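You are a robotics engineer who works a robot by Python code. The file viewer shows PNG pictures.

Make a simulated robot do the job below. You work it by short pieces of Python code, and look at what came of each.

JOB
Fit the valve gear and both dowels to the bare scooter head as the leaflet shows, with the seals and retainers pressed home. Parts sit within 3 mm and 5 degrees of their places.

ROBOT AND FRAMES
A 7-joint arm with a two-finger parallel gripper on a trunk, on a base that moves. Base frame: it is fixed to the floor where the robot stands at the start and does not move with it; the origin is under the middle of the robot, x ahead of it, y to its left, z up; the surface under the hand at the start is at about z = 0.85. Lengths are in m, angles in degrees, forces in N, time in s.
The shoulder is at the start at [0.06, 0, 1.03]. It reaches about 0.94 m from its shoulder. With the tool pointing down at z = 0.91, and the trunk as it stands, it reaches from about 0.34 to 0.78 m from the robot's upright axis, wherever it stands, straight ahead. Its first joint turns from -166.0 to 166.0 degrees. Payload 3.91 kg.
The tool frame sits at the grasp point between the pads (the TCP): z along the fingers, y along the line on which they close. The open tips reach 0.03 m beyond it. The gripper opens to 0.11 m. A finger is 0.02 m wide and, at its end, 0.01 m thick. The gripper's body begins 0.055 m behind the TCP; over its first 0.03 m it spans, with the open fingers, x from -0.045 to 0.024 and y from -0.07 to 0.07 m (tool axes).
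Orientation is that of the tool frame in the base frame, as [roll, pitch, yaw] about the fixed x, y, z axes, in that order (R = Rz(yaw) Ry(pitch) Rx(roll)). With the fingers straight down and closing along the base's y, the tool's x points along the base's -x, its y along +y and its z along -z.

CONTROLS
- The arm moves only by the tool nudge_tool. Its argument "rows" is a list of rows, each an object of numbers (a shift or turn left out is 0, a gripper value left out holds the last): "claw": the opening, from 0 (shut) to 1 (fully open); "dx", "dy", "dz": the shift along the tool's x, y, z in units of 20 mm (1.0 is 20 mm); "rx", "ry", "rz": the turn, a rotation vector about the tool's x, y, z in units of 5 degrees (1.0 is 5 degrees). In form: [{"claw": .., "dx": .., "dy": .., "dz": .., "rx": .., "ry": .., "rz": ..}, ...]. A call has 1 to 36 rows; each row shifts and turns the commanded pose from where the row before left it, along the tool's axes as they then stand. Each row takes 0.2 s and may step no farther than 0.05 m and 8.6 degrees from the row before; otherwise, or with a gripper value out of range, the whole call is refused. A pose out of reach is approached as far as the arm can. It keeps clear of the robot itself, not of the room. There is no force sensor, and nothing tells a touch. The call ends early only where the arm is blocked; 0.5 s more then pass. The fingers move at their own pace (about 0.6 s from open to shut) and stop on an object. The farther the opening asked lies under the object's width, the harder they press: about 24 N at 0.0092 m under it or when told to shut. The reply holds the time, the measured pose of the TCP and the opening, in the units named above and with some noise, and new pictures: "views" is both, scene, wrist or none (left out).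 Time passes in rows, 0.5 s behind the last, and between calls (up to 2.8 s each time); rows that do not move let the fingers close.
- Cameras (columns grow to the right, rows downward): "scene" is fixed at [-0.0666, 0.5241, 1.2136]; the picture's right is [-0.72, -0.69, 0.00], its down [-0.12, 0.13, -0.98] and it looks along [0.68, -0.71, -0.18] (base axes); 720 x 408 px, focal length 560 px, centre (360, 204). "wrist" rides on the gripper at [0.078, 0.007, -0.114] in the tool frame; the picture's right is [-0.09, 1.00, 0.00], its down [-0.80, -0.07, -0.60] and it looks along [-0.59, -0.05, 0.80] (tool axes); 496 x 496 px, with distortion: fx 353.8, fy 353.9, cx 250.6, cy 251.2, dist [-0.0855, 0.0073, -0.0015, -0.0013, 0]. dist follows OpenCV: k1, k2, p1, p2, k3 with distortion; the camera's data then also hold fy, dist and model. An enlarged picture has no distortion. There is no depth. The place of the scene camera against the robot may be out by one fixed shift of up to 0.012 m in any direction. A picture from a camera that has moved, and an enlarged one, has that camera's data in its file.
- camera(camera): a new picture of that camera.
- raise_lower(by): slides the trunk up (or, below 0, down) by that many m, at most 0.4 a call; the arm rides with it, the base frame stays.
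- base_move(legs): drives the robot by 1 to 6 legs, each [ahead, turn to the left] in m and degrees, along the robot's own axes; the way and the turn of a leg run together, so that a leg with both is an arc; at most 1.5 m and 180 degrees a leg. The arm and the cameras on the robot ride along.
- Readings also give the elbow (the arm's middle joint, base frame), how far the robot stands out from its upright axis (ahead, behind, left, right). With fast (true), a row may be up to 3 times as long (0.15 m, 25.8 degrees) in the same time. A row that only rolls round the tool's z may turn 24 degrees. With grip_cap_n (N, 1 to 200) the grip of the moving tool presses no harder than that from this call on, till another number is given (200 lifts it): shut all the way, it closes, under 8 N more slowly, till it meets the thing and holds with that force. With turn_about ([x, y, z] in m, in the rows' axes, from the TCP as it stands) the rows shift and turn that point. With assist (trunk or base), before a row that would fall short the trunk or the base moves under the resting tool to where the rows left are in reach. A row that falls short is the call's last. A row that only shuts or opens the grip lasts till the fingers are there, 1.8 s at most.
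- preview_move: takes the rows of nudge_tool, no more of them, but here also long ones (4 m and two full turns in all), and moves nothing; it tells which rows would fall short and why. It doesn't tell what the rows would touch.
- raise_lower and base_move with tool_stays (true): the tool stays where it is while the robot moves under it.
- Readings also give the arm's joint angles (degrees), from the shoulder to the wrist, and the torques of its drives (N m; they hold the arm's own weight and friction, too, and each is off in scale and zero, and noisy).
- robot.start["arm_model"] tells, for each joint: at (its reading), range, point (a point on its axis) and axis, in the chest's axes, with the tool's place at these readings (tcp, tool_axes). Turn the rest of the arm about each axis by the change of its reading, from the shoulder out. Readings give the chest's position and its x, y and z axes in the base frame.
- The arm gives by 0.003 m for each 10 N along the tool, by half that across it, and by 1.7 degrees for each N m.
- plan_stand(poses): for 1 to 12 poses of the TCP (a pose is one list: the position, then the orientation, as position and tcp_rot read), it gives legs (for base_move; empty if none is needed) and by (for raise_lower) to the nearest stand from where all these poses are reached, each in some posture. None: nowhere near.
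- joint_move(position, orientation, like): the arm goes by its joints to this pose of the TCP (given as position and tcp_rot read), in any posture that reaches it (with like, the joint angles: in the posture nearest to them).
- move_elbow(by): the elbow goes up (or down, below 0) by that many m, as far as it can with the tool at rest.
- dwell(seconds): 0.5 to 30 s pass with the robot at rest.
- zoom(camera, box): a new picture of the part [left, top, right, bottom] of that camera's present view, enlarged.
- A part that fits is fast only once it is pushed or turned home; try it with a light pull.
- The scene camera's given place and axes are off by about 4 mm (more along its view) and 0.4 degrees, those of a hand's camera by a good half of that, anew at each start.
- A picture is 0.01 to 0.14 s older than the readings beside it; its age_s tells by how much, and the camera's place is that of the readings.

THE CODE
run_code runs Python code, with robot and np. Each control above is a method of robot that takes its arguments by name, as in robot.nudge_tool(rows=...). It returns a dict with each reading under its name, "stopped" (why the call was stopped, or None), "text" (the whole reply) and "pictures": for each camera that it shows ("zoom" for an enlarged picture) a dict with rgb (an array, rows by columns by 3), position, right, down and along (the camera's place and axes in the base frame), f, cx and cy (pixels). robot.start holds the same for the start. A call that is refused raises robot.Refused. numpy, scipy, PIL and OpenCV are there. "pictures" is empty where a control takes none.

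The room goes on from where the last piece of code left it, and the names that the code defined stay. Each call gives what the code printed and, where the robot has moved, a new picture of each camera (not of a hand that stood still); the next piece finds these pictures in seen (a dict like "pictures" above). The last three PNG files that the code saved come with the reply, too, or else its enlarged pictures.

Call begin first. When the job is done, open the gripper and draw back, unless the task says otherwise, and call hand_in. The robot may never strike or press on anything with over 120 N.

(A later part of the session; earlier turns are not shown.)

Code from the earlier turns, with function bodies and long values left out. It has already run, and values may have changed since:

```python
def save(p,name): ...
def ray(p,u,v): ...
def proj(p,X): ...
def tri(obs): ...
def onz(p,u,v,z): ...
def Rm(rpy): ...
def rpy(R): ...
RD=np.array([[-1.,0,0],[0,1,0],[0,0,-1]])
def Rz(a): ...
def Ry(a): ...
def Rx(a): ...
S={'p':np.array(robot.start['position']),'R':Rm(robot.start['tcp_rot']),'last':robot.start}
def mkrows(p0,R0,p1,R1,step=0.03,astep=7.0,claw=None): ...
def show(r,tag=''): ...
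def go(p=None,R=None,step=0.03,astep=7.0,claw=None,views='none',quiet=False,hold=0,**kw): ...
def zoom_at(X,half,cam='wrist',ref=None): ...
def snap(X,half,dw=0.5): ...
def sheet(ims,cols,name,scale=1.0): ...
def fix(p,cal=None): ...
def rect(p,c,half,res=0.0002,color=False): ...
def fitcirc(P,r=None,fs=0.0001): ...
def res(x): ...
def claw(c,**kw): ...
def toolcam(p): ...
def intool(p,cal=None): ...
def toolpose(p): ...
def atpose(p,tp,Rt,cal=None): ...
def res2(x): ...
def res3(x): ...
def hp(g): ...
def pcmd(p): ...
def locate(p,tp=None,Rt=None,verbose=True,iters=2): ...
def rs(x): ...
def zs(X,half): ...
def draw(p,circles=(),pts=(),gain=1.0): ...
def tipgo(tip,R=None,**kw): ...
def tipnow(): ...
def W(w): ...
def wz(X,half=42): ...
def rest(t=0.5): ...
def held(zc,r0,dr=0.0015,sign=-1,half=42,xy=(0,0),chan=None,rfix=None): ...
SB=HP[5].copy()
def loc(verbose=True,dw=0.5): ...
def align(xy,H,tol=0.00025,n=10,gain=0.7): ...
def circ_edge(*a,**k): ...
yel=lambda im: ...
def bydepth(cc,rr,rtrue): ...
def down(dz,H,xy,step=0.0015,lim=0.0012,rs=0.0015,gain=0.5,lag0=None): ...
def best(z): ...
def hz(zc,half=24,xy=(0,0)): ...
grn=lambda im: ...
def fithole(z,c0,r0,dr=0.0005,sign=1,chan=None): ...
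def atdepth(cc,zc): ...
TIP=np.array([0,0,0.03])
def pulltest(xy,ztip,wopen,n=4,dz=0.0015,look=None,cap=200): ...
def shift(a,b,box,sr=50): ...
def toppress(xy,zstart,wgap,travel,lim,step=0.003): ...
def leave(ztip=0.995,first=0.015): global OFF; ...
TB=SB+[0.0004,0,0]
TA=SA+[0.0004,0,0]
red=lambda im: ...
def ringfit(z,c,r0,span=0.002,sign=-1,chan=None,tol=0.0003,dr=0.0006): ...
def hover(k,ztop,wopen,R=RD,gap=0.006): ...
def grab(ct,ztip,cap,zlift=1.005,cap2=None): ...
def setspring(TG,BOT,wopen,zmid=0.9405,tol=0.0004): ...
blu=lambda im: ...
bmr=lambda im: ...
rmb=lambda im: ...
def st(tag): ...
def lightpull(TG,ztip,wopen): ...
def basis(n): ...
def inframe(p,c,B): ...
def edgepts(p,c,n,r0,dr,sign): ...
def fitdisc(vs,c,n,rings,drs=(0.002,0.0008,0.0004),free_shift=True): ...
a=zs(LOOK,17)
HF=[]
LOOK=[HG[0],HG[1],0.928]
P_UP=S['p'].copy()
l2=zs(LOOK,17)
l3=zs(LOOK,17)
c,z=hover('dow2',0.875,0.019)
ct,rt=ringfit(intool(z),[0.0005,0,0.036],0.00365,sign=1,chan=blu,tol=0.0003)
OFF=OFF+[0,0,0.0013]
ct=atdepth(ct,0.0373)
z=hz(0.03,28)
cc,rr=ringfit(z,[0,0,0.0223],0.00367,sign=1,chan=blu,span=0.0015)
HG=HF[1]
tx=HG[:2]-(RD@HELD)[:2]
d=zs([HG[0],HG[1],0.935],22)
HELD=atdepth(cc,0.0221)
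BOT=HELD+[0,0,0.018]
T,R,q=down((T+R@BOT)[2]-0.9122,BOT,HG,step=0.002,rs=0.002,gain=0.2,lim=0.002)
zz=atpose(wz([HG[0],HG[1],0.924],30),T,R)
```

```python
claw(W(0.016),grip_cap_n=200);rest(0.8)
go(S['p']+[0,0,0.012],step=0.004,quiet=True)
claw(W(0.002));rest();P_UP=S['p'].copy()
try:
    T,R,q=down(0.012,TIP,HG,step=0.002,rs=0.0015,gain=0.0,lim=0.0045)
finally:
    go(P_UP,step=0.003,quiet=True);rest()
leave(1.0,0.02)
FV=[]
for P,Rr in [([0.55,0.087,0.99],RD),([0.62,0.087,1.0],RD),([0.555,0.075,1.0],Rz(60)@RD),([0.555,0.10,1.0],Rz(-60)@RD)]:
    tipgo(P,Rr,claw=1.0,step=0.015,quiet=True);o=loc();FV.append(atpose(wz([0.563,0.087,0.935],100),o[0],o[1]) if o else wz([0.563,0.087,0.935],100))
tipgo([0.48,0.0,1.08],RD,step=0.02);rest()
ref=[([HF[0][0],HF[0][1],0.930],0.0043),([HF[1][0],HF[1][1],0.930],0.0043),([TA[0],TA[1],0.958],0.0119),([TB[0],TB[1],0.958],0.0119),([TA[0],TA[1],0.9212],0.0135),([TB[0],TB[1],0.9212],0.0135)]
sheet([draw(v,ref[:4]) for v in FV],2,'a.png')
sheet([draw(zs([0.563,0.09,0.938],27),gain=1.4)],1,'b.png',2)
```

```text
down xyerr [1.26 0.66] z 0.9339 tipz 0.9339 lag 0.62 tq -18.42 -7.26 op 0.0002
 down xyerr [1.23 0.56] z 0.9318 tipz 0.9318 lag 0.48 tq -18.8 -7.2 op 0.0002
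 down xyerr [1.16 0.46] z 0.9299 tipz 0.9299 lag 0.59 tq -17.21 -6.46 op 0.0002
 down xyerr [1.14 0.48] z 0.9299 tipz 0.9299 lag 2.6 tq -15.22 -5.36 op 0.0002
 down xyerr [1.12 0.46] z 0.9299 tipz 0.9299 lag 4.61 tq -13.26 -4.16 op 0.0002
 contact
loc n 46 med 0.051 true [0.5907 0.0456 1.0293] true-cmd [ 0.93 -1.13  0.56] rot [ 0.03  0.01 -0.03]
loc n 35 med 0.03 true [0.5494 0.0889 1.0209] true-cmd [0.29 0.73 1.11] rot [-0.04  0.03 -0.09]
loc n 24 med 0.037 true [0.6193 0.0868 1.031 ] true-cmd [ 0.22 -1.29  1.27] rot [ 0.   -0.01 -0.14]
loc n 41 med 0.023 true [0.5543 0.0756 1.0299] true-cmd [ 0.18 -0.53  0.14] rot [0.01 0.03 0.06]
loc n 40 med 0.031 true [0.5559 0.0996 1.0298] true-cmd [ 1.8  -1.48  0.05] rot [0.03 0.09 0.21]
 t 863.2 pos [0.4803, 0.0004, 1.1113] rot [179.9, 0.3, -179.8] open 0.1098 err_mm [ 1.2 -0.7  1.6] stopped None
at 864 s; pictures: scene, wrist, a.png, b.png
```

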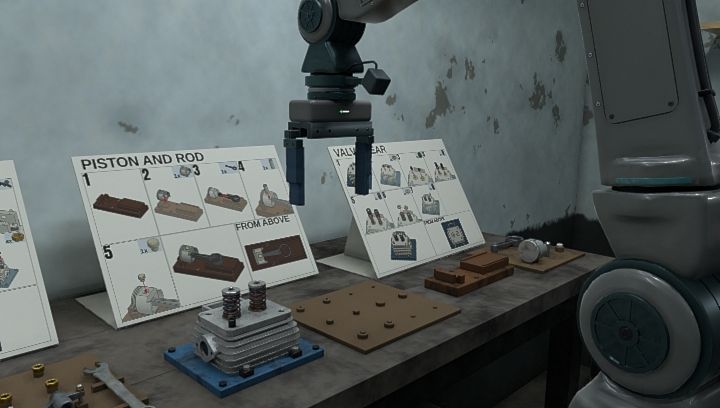

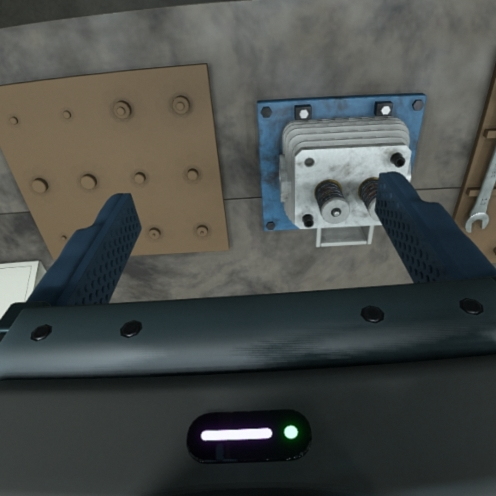

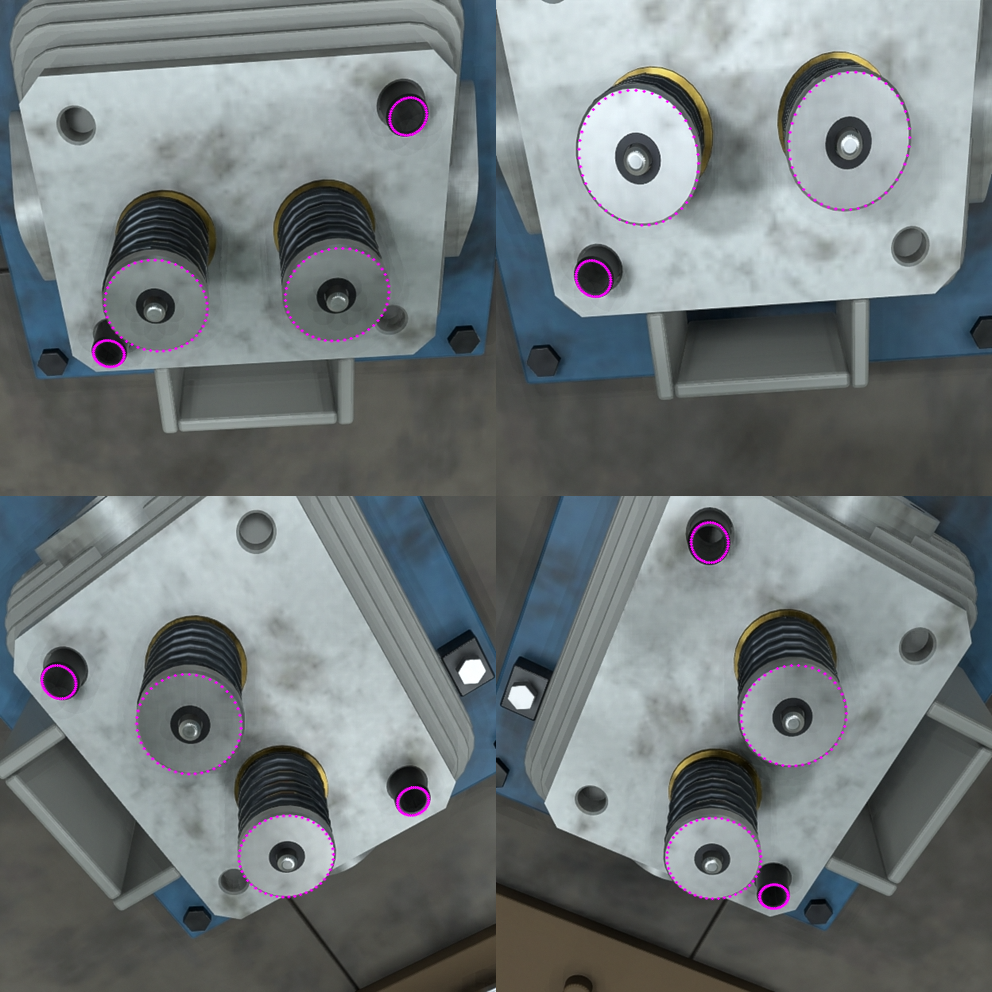

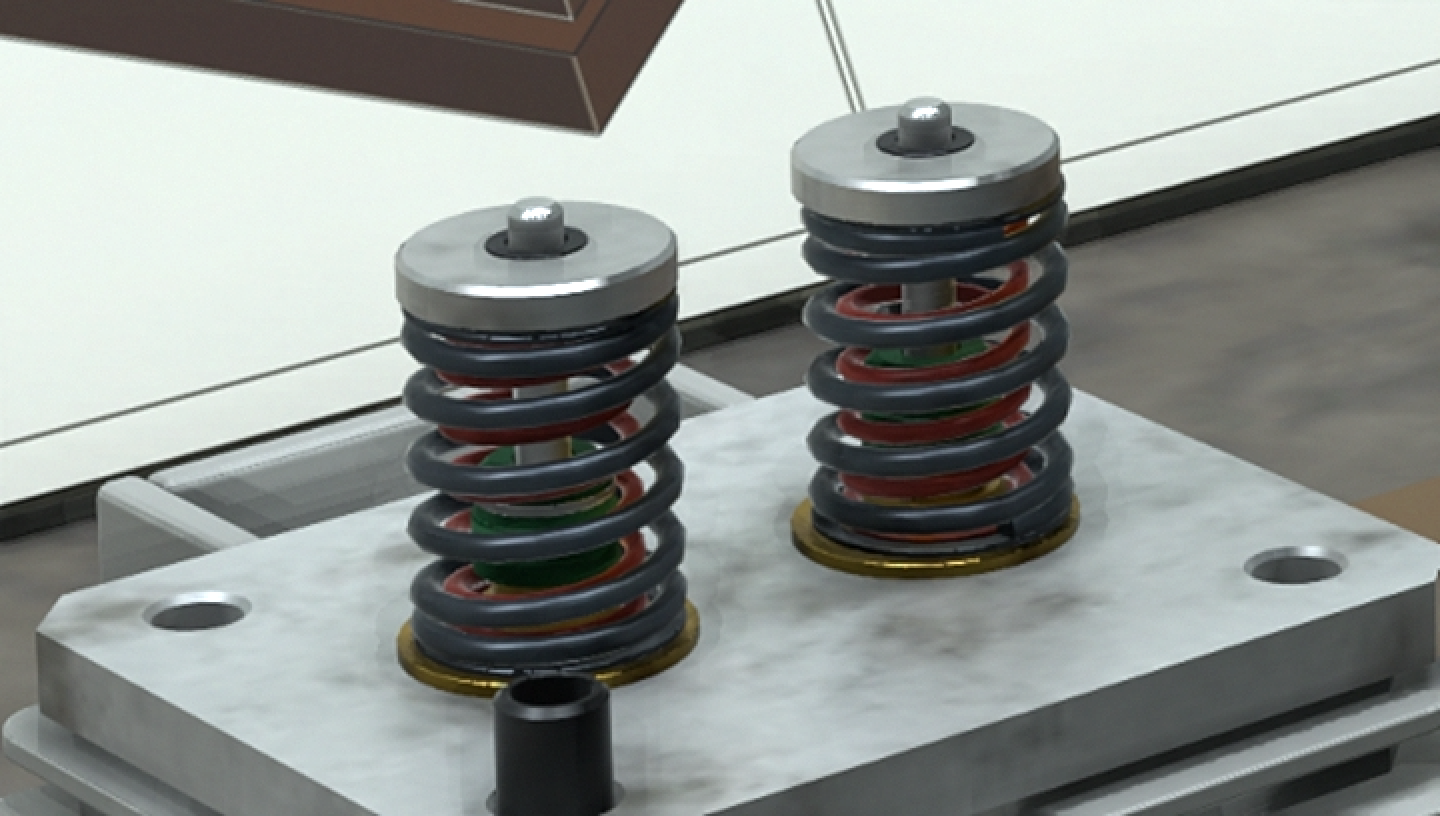

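```python
go([0.40,-0.09,1.19],RD,step=0.025,claw=1.0);rest(2.0)
f=zs([SB[0],SB[1],0.953],17)
print('retainer B',shift(a,f,(330,150,415,235)),'retainer A',shift(a,f,(610,60,710,140)),'seal B',shift(a,f,(320,365,410,395)))
sheet([draw(zs([0.563,0.09,0.925],42),gain=1.3)],1,'a.png',1.5)
print(S['last']['text'])
```

```text
t 865.4 pos [0.4001, -0.0914, 1.1898] rot [179.9, 0.2, -179.9] open 0.1098 err_mm [ 0.1 -1.4 -0.2] stopped None
retainer B (0.01, 0, 0.91) retainer A (0.33, 0, 0.74) seal B (-0.03, 0, 0.98)
t: 867.4
position: [0.4001, -0.0909, 1.19]
tcp_rot: [179.9, 0.2, -179.9]
opening: 0.1098
joint angles: [19.8, -5.8, 4.4, 104.5, 0.6, 81.0, -15.6]
joint torques: [-0.2, -7.1, 0.04, -8.16, -0.01, -0.01, 0.04]
elbow: [0.0594, 0.0033, 1.411]
trunk travel left (down, up): [-0.475, 0.135]
robot x, y, heading: [-0.0018, -0.0014, -0.1]
stands out: [0.447, 0.25, 0.258, 0.258]
chest position: [0.0001, -0.0, 1.0311]
chest axes: [[1.0, 0.0, 0.0], [0.0, 1.0, -0.0001], [0.0, 0.0001, 1.0]]
at 867 s; pictures: scene, wrist, a.png
```

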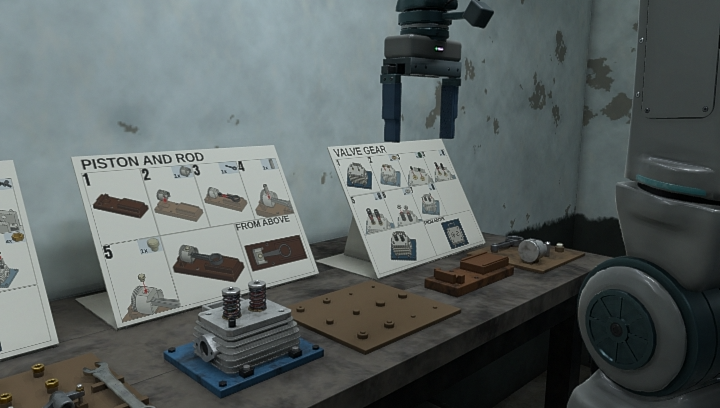

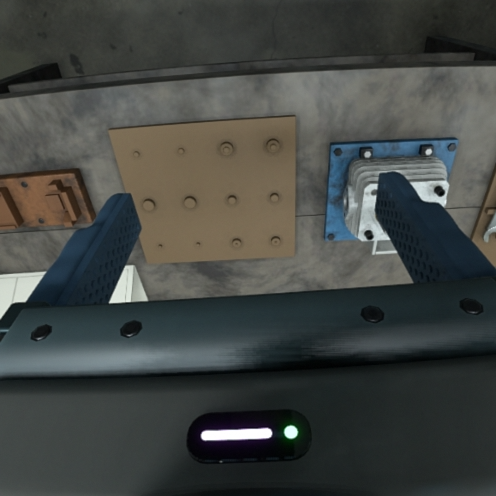

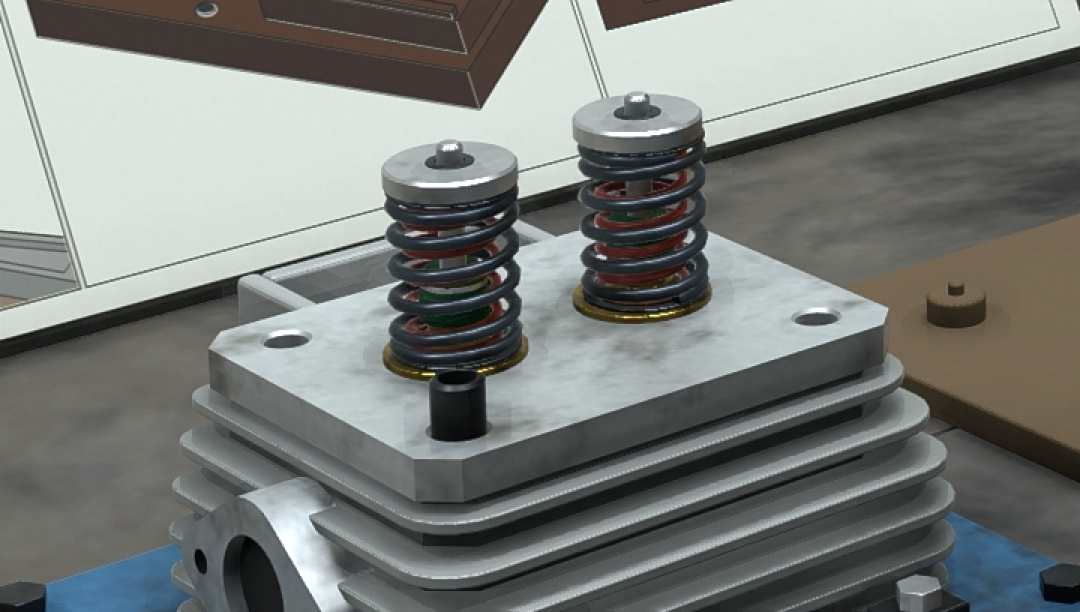

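Request:
hand_in()

```text
Handed in.
```

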